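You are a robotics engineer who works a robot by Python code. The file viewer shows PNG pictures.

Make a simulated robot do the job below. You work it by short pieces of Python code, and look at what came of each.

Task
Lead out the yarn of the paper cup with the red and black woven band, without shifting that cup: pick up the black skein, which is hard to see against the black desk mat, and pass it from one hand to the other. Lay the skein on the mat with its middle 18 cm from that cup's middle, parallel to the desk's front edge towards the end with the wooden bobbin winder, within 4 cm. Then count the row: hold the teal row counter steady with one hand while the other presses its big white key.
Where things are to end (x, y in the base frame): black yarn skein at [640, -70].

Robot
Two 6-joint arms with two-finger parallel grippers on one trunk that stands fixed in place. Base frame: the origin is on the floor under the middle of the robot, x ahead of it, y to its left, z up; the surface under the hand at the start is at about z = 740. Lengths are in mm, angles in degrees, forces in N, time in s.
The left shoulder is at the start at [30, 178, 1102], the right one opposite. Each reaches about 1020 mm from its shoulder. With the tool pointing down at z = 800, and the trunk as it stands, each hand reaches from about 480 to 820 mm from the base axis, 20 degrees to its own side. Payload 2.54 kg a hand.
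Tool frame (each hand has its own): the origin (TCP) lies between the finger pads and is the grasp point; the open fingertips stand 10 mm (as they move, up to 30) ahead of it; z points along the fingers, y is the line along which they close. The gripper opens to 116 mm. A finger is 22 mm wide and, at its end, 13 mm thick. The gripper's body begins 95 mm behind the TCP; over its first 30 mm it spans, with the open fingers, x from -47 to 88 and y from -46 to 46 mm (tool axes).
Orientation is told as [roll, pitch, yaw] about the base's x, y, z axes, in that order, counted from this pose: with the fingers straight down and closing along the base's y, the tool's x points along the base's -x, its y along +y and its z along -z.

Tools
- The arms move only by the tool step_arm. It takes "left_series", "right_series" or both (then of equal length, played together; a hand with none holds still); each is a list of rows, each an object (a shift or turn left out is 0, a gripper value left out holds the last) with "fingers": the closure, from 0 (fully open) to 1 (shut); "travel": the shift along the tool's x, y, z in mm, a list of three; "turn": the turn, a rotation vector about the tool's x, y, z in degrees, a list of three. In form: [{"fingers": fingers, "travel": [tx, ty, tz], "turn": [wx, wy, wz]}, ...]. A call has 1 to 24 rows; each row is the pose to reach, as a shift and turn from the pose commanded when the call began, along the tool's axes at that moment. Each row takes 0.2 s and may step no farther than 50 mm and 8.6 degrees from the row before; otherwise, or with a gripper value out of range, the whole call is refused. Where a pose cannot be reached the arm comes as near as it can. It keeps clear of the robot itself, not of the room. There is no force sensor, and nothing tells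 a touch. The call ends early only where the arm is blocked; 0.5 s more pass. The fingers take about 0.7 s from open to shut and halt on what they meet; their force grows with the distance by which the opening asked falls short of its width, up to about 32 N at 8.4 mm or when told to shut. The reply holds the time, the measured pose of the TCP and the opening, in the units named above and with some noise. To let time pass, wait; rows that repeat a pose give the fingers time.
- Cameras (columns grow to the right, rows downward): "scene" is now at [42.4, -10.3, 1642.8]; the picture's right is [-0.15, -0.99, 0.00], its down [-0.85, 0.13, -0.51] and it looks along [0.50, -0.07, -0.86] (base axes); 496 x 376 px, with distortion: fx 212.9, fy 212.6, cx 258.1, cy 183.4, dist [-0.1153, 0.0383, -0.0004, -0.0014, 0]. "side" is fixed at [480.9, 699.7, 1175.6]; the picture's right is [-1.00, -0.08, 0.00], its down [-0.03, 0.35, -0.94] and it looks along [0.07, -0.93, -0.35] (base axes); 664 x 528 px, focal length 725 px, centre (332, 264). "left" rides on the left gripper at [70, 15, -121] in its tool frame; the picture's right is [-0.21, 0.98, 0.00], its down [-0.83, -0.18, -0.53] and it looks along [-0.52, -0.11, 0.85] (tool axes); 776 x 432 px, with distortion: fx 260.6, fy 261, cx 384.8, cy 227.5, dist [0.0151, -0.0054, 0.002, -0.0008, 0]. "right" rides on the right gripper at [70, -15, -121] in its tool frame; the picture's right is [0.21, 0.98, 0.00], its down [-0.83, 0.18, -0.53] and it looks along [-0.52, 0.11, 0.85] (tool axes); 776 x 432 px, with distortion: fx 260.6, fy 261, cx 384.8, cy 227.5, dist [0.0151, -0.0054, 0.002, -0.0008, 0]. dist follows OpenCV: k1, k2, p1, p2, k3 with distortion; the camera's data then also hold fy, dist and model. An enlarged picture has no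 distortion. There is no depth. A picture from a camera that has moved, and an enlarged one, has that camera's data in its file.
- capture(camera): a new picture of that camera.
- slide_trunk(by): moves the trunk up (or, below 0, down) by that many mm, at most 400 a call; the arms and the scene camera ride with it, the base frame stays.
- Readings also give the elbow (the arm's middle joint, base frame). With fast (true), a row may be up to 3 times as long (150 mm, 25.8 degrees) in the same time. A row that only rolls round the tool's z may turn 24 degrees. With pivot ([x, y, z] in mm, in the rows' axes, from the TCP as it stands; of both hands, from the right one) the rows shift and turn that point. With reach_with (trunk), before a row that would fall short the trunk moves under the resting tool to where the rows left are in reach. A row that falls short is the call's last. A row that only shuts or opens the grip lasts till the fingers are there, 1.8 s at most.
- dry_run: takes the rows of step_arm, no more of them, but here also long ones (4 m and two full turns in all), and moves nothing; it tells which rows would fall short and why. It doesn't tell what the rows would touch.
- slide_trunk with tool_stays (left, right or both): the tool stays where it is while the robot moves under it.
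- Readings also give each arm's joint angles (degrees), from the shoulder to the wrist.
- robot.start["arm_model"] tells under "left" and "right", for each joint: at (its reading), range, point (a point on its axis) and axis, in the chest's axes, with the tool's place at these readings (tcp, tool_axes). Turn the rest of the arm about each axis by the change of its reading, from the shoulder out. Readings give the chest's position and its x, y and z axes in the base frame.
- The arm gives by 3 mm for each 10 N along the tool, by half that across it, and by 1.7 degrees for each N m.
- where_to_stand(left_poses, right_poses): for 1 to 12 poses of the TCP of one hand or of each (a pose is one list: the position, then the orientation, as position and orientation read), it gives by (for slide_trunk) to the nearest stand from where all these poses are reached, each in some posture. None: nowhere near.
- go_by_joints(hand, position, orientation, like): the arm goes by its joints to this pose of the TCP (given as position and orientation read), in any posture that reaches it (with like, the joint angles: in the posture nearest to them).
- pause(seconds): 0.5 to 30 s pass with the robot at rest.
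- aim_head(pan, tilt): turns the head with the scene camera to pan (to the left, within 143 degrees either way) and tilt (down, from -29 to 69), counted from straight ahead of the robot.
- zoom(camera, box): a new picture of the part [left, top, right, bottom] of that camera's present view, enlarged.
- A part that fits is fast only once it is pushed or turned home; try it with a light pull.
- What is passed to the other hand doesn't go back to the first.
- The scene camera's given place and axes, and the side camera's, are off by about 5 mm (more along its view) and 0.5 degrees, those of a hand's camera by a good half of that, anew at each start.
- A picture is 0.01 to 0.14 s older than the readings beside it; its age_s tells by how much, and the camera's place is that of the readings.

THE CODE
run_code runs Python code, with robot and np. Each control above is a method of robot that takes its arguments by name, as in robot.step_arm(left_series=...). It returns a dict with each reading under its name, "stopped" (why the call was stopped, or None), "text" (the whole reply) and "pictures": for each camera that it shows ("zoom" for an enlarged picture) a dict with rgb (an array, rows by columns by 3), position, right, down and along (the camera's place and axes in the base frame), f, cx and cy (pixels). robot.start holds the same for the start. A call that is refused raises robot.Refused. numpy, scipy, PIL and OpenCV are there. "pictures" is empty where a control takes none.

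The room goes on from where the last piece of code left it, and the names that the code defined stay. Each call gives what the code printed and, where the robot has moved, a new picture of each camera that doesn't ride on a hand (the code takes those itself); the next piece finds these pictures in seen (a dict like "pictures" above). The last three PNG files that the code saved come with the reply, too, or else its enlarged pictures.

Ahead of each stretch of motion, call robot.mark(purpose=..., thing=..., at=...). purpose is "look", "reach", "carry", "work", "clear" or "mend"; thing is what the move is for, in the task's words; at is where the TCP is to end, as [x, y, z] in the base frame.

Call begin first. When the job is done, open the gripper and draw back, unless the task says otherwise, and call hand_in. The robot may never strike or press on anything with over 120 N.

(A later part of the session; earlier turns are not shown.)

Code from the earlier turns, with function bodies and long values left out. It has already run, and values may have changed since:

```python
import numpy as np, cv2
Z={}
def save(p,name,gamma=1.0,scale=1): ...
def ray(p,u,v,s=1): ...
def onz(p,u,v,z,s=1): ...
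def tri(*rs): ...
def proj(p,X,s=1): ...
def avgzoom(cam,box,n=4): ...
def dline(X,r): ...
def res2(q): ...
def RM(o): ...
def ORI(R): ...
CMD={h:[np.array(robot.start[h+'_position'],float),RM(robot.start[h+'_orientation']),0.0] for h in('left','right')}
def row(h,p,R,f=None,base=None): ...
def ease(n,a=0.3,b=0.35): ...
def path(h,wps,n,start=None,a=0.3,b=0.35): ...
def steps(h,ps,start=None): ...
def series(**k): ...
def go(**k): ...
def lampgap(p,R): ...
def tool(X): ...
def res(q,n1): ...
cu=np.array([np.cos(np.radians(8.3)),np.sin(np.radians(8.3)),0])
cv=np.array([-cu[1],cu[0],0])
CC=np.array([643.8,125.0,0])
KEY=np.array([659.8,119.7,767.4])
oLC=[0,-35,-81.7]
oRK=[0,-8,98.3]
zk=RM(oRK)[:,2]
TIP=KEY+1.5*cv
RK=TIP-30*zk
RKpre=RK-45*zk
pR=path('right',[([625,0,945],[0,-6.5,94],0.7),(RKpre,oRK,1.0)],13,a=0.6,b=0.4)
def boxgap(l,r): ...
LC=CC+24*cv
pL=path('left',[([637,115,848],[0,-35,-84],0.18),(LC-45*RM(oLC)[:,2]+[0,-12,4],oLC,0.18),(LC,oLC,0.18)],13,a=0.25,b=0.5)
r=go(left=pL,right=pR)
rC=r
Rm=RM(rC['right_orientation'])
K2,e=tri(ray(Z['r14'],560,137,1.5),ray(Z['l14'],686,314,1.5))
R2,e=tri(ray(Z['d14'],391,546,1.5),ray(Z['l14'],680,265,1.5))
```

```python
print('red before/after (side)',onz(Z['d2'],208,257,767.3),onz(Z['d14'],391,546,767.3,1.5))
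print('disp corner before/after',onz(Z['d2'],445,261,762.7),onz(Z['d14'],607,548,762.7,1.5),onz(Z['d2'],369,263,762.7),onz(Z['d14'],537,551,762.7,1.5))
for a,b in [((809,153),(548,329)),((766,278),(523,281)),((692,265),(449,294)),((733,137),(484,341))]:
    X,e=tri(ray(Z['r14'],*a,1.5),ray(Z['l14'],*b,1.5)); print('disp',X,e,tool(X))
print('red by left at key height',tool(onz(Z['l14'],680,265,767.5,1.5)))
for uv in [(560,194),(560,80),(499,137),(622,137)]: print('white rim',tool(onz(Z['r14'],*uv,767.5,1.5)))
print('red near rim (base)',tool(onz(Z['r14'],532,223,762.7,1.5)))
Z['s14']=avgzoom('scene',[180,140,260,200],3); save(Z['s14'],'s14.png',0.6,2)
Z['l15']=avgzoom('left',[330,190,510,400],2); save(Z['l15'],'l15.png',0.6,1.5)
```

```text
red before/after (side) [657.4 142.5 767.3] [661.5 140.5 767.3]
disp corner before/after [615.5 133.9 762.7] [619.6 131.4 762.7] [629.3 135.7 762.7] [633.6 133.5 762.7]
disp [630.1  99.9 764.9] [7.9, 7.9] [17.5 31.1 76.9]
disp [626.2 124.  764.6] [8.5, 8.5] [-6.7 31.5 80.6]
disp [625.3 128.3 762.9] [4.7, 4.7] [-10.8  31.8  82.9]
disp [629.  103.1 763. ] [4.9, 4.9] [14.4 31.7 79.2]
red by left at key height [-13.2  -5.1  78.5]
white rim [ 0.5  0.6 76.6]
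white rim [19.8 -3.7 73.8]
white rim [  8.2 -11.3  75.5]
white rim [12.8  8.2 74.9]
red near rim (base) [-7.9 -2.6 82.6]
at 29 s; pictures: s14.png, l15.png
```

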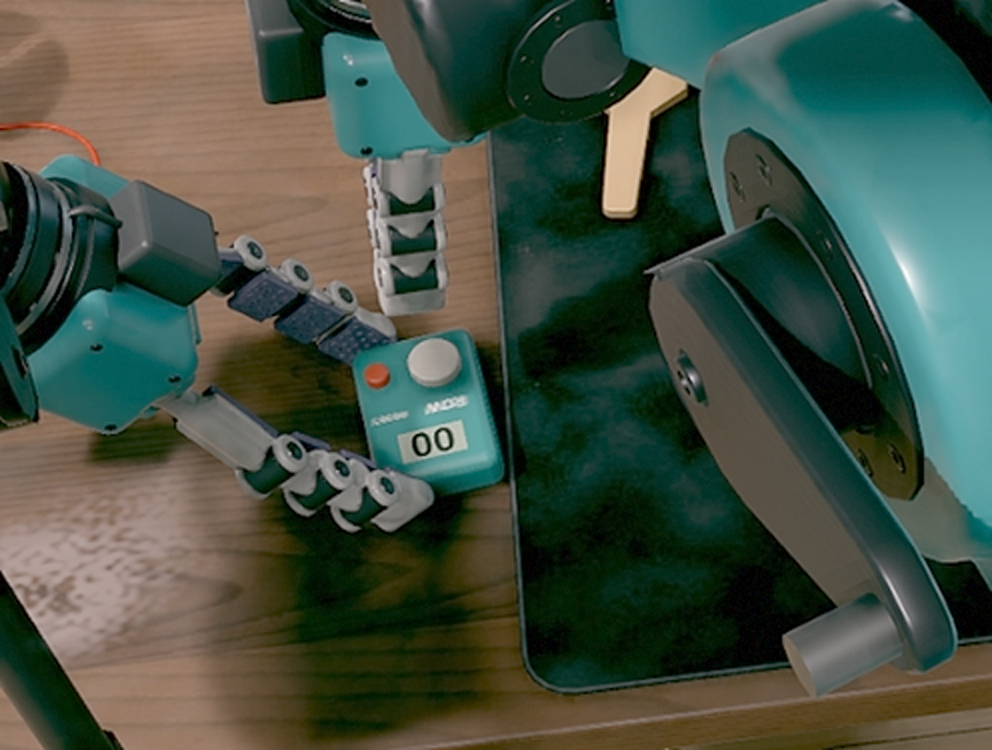

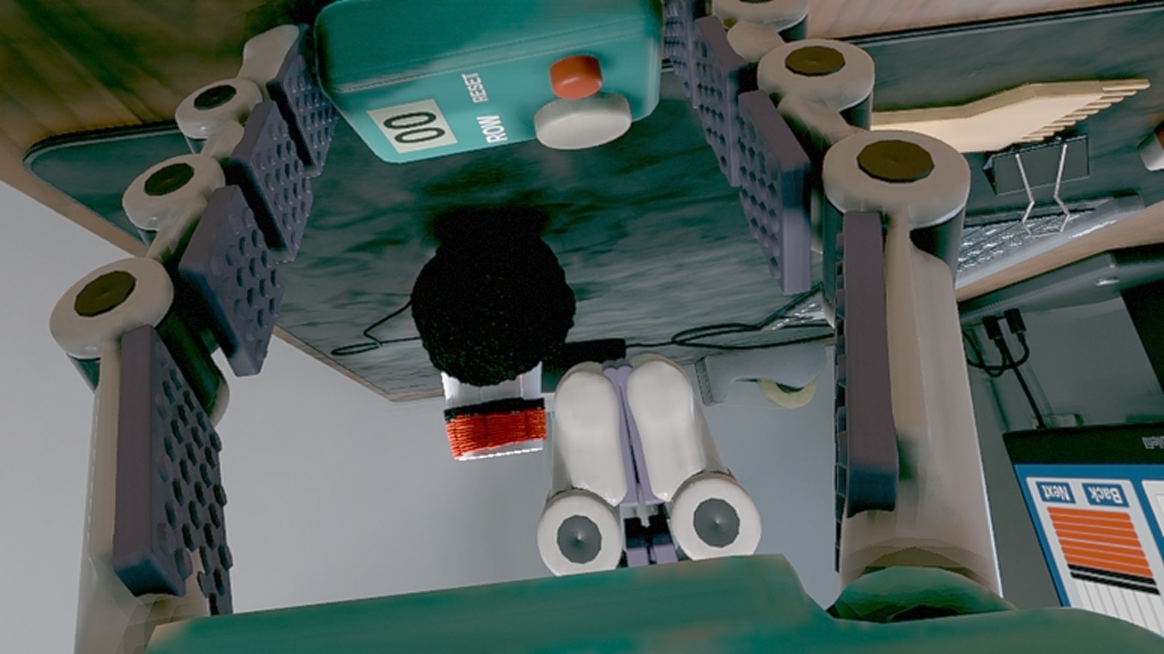

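```python
P0,Rk,_=CMD['right']
off=Rk@np.array([9.0,-3.0,0])
A=P0+off+30*Rk[:,2]; B=P0+off+52*Rk[:,2]
p8=path('right',[(A,oRK,1.0),(B,oRK,1.0)],8,a=0.3,b=0.7)
print([np.round(Rk.T@(q[0]-P0),1).tolist() for q in p8])
robot.mark(purpose='work',thing='big white key of the teal row counter',at=[float(x) for x in B])
r=go(right=p8)
Z['l16']=avgzoom('left',[310,150,500,290],1); save(Z['l16'],'l16.png',0.6,1.5)
Z['r16']=avgzoom('right',[320,150,490,280],1); save(Z['r16'],'r16.png',0.6,1.5)
```

```text
[[1.8, -0.6, 3.8], [4.8, -1.7, 11.7], [7.4, -2.7, 21.0], [9.0, -3.0, 30.2], [9.7, -3.0, 38.4], [9.6, -3.1, 45.1], [9.2, -3.0, 49.7], [9.0, -3.0, 52.0]]
stopped None t 30.6
left [639.8, 148.2, 772.9] [0.0, -35.1, -81.8] 69.9 | cmd [640.3 148.7 771.5] [  0.  -35.  -81.7] 0.47 | j [10.5, 65.0, 0.0, 147.3, 35.0, 91.1, -92.0]
right [663.3, 109.0, 792.9] [0.0, -8.0, 98.1] 0.2 | cmd [664.3 109.6 788.9] [-0.  -8.  98.3] 1.0 | j [-21.7, 67.1, 0.0, 127.9, 7.8, 87.9, -76.7]
at 31 s; pictures: scene, side, l16.png, r16.png
```

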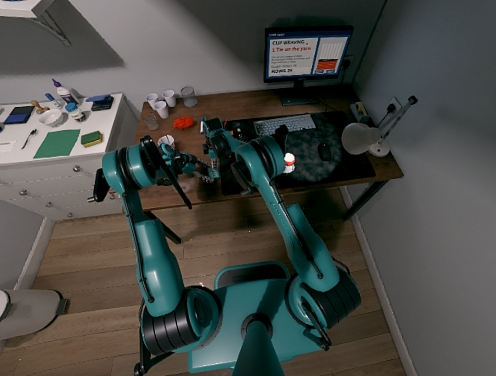

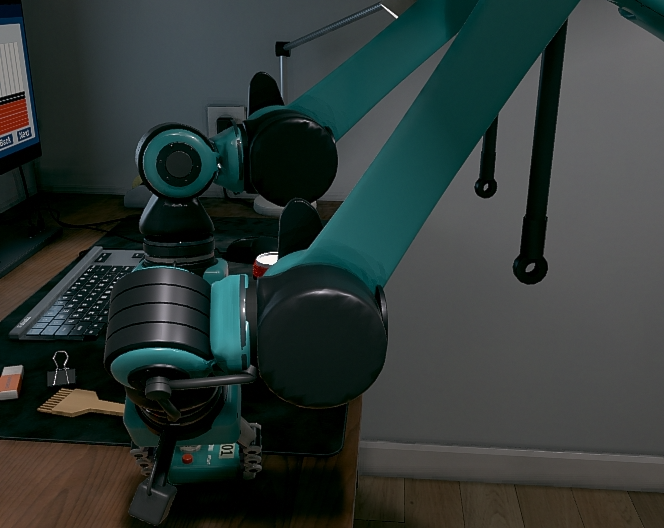

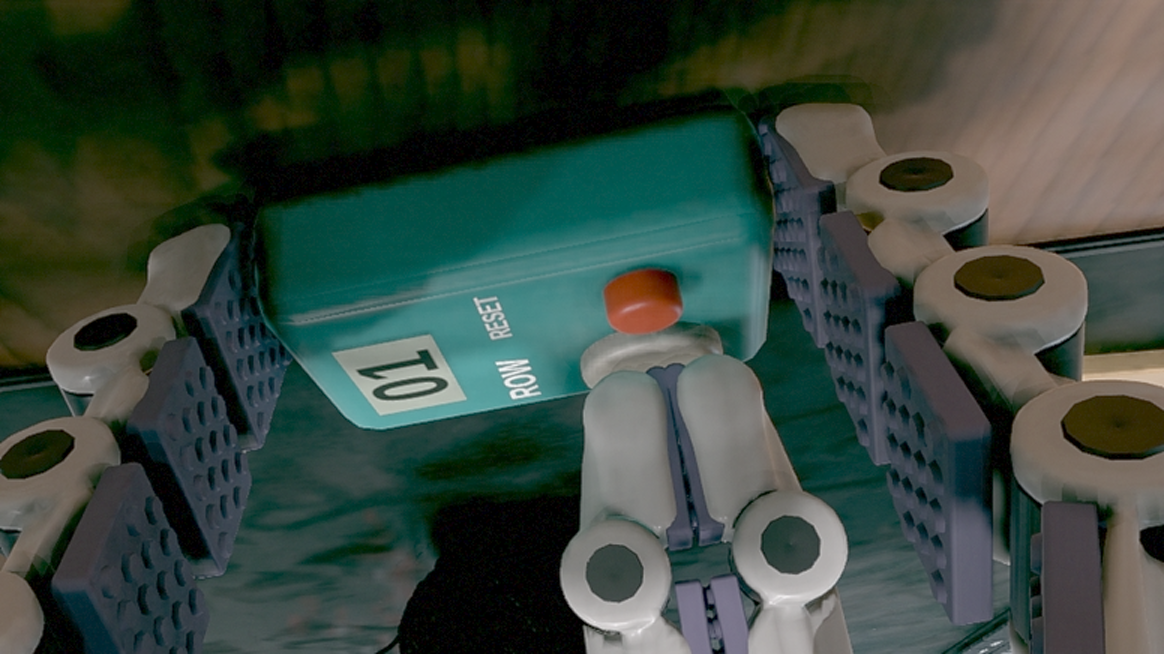

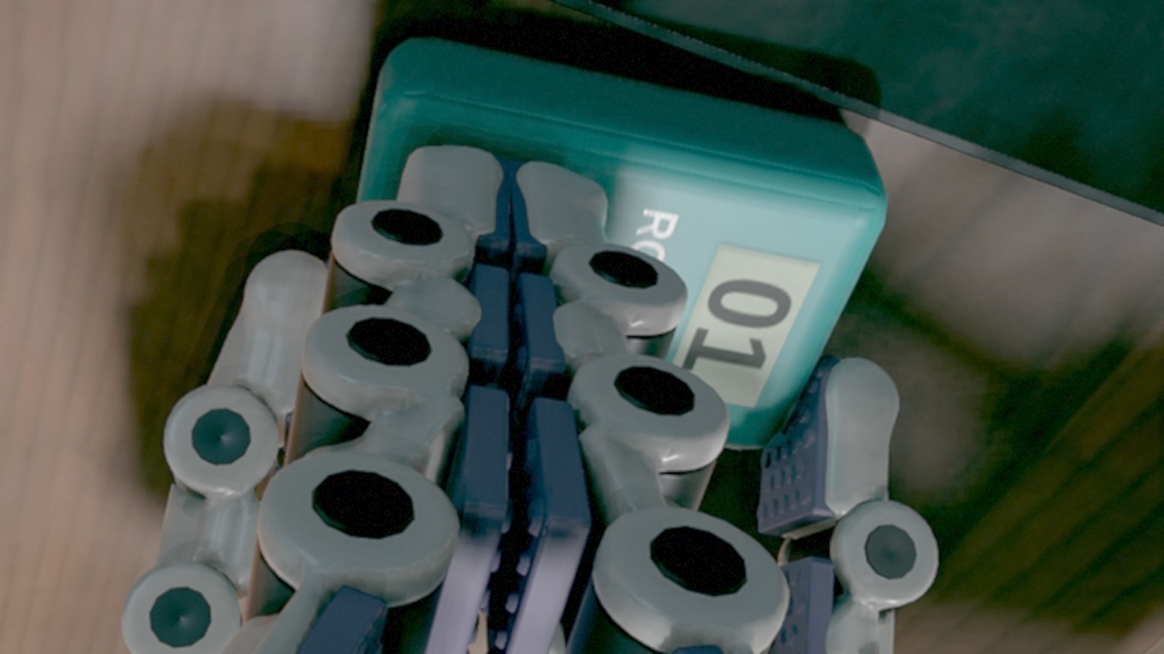

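```python
Rend=np.array([630,10,945.]); Lend=LC-130*RM(oLC)[:,2]+[0,0,15]
pR=path('right',[(B-45*Rk[:,2],oRK,1.0),([655,80,885],oRK,0.6),(Rend,oRK,0.0)],12,a=0.3,b=0.4)
st=[LC,RM(oLC),0.15]
pL=[[LC,RM(oLC),0.47]]*4+[[LC,RM(oLC),0.25],st]+path('left',[(Lend,oLC,0.0)],6,start=st,a=0.5,b=0.4)
print(steps('left',pL),steps('right',pR),[boxgap(a,b) for a,b in zip(pL,pR)])
print(robot.dry_run(**series(left=pL,right=pR))['text'])
robot.mark(purpose='clear',thing='teal row counter',at=[float(x) for x in Lend])
r=go(left=pL,right=pR)
r=robot.capture(camera='right'); Z['r17']=r['pictures']['right']; save(Z['r17'],'r17.png',0.45,1.5)
Z['l17']=avgzoom('left',[260,100,520,340],3); save(Z['l17'],'l17.png',0.45,1.5)
Z['d17']=avgzoom('side',[130,230,400,500],3); save(Z['d17'],'d17.png',0.45,1.5)
```

```text
(np.float64(33.10328717003489), 0.0) (np.float64(21.97172819044928), 0.0) [8, 17, 31, 46, 64, 72, 88, 115, 134, 148, 163, 172]
every row is in reach
stopped None t 33.7
left [629.1, 221.9, 893.8] [-0.3, -35.1, -81.7] 115.0 | cmd [629.6 222.5 893. ] [  0.  -35.  -81.7] 0.0 | j [17.6, 50.3, 0.0, 134.6, 34.7, 95.4, -97.8]
right [631.1, 8.0, 945.2] [0.1, -8.0, 98.1] 115.5 | cmd [630.  10. 945.] [-0.  -8.  98.3] 0.0 | j [-14.2, 42.9, 0.0, 121.2, 8.0, 89.0, -84.0]
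at 34 s; pictures: scene, side, r17.png, l17.png, d17.png
```

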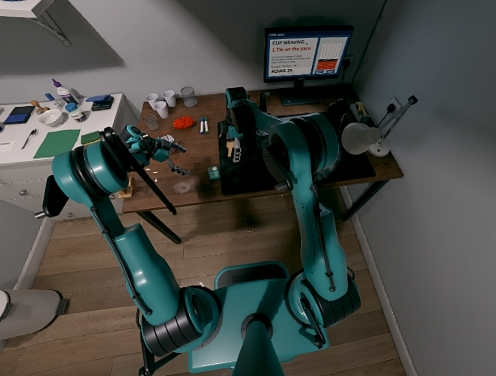

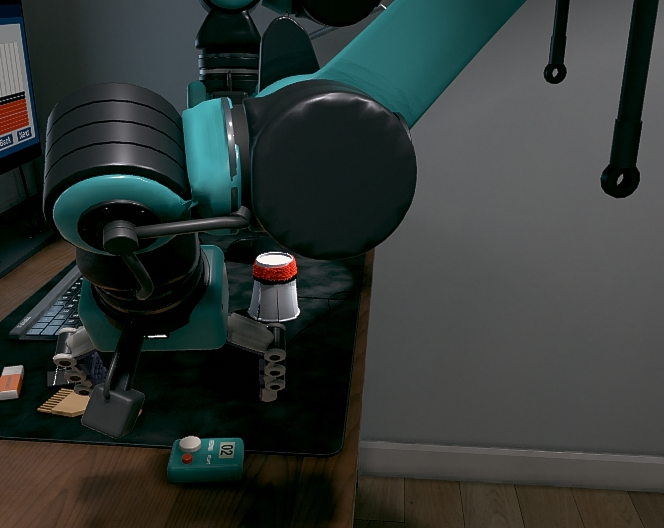

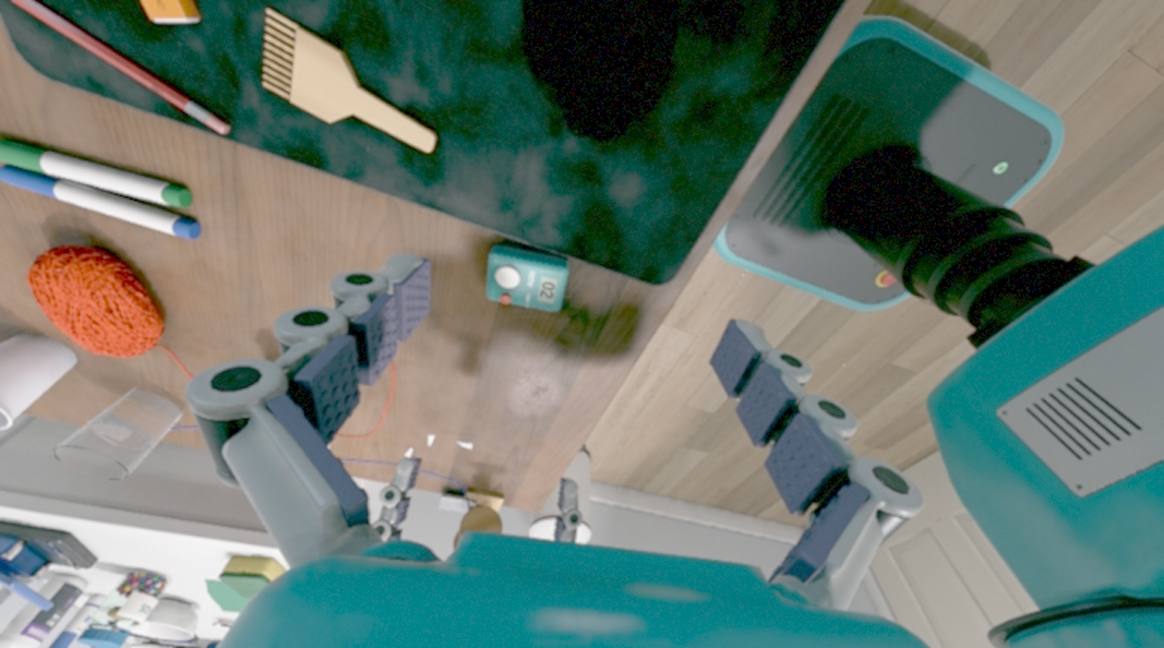

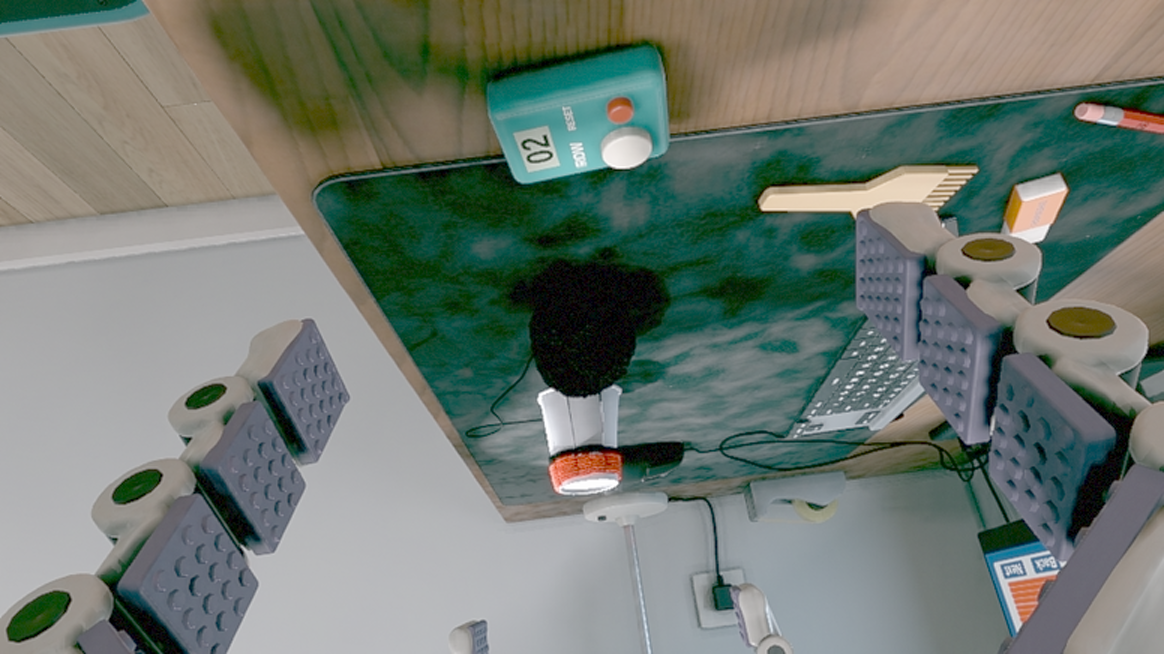

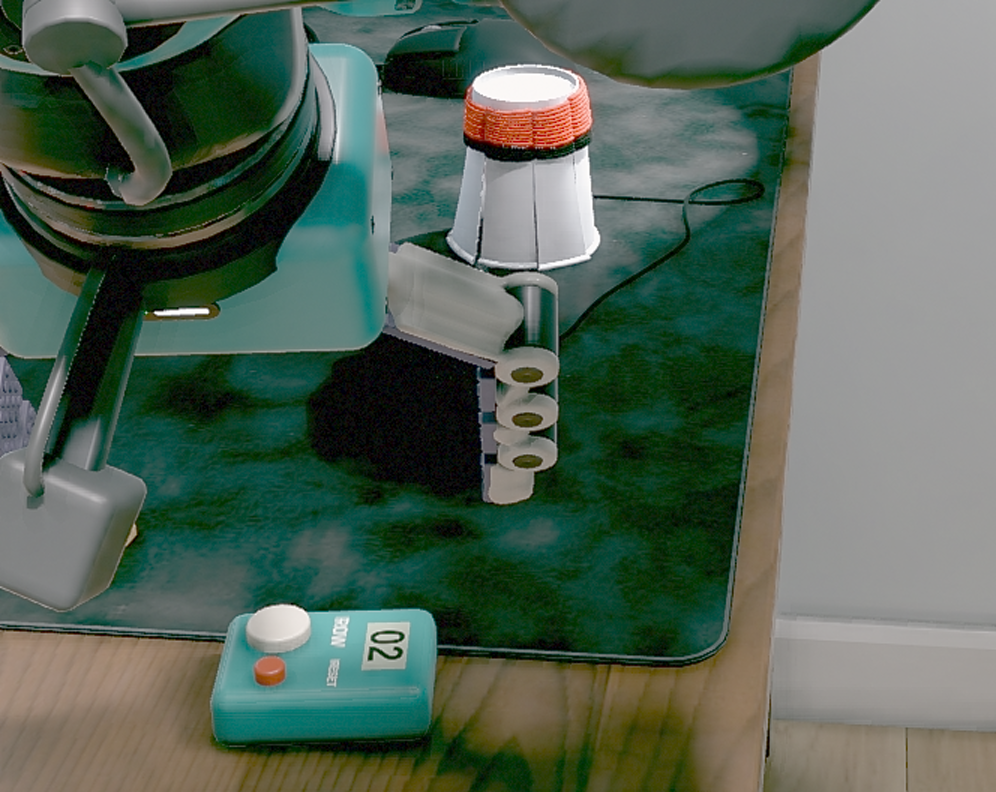

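```python
Z['r18']=avgzoom('right',[320,0,480,225],3); save(Z['r18'],'r18.png',0.38,1.5)
Z['d18']=avgzoom('side',[130,200,350,350],2); save(Z['d18'],'d18.png',0.5)
Z['l18']=avgzoom('left',[340,105,430,165],2); save(Z['l18'],'l18.png',0.7,1)
a=cv2.cvtColor(Z['d1']['rgb'].astype(np.uint8),cv2.COLOR_RGB2GRAY).astype(np.float32); b=cv2.cvtColor(Z['d18']['rgb'].astype(np.uint8),cv2.COLOR_RGB2GRAY).astype(np.float32)
m=cv2.matchTemplate(b,a[190:400,365:515],cv2.TM_CCOEFF_NORMED); _,sc,_,loc=cv2.minMaxLoc(m); print('cup shift px (0.5 mm each)',loc[0]-365,loc[1]-190,sc)
print('skein far end (right cam)',onz(Z['r17'],606,140,768,1.5),'axis (left cam)',onz(Z['l17'],583,340,770,1.5),'near end (scene)',onz(Z['s13'],577,388,769,2))
```

```text
cup shift px (0.5 mm each) 0 0 0.9963302612304688
skein far end (right cam) [625.  -17.5 768. ] axis (left cam) [644.8 -73.9 770. ] near end (scene) [ 643.8 -129.5  769. ]
at 34 s; pictures: r18.png, d18.png, l18.png
```

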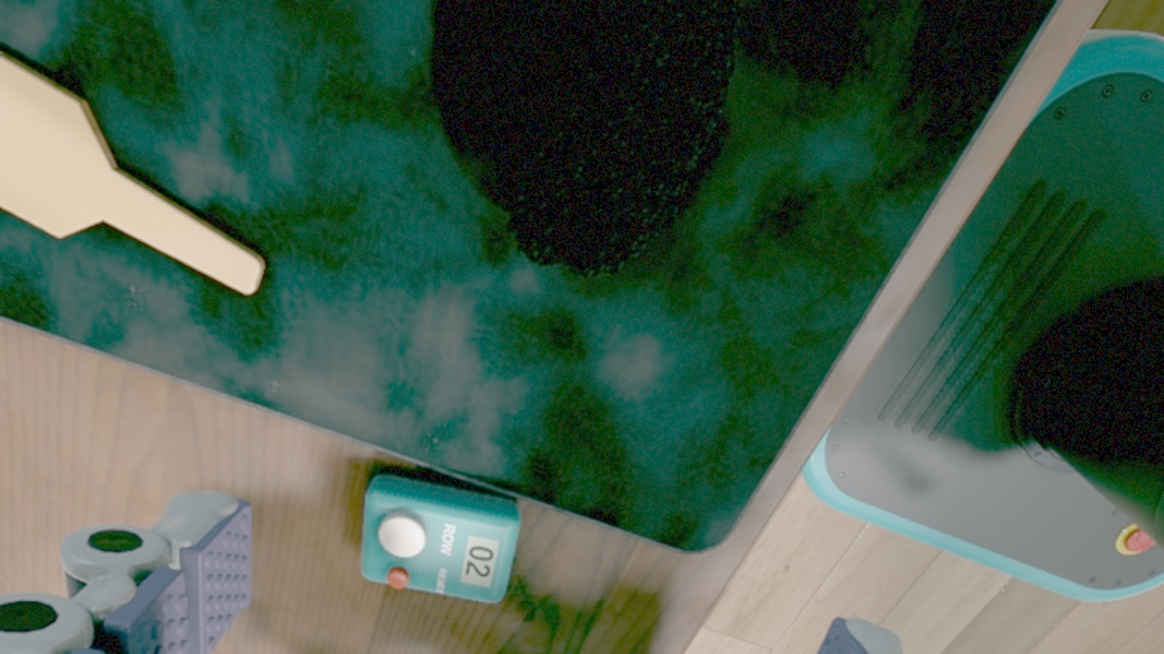

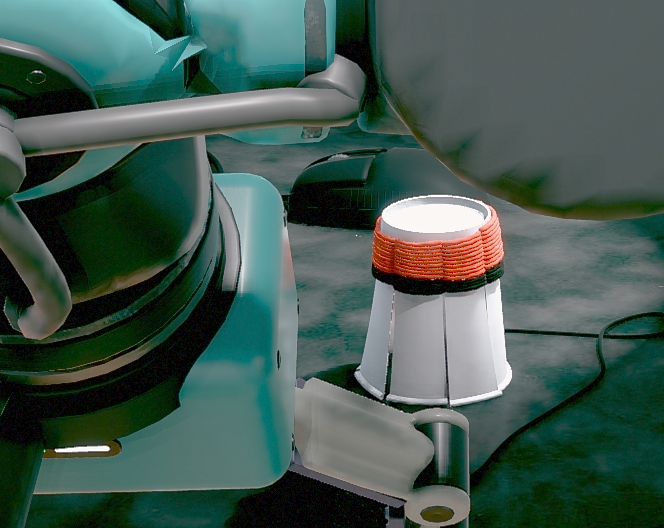

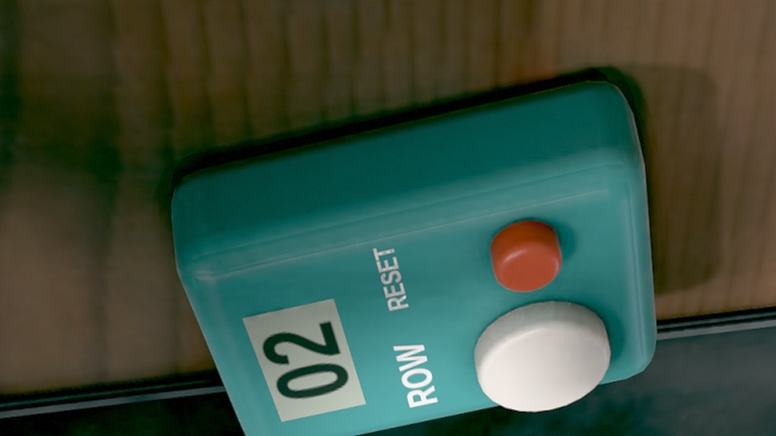

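Request:
hand_in()

```text
Handed in.
```

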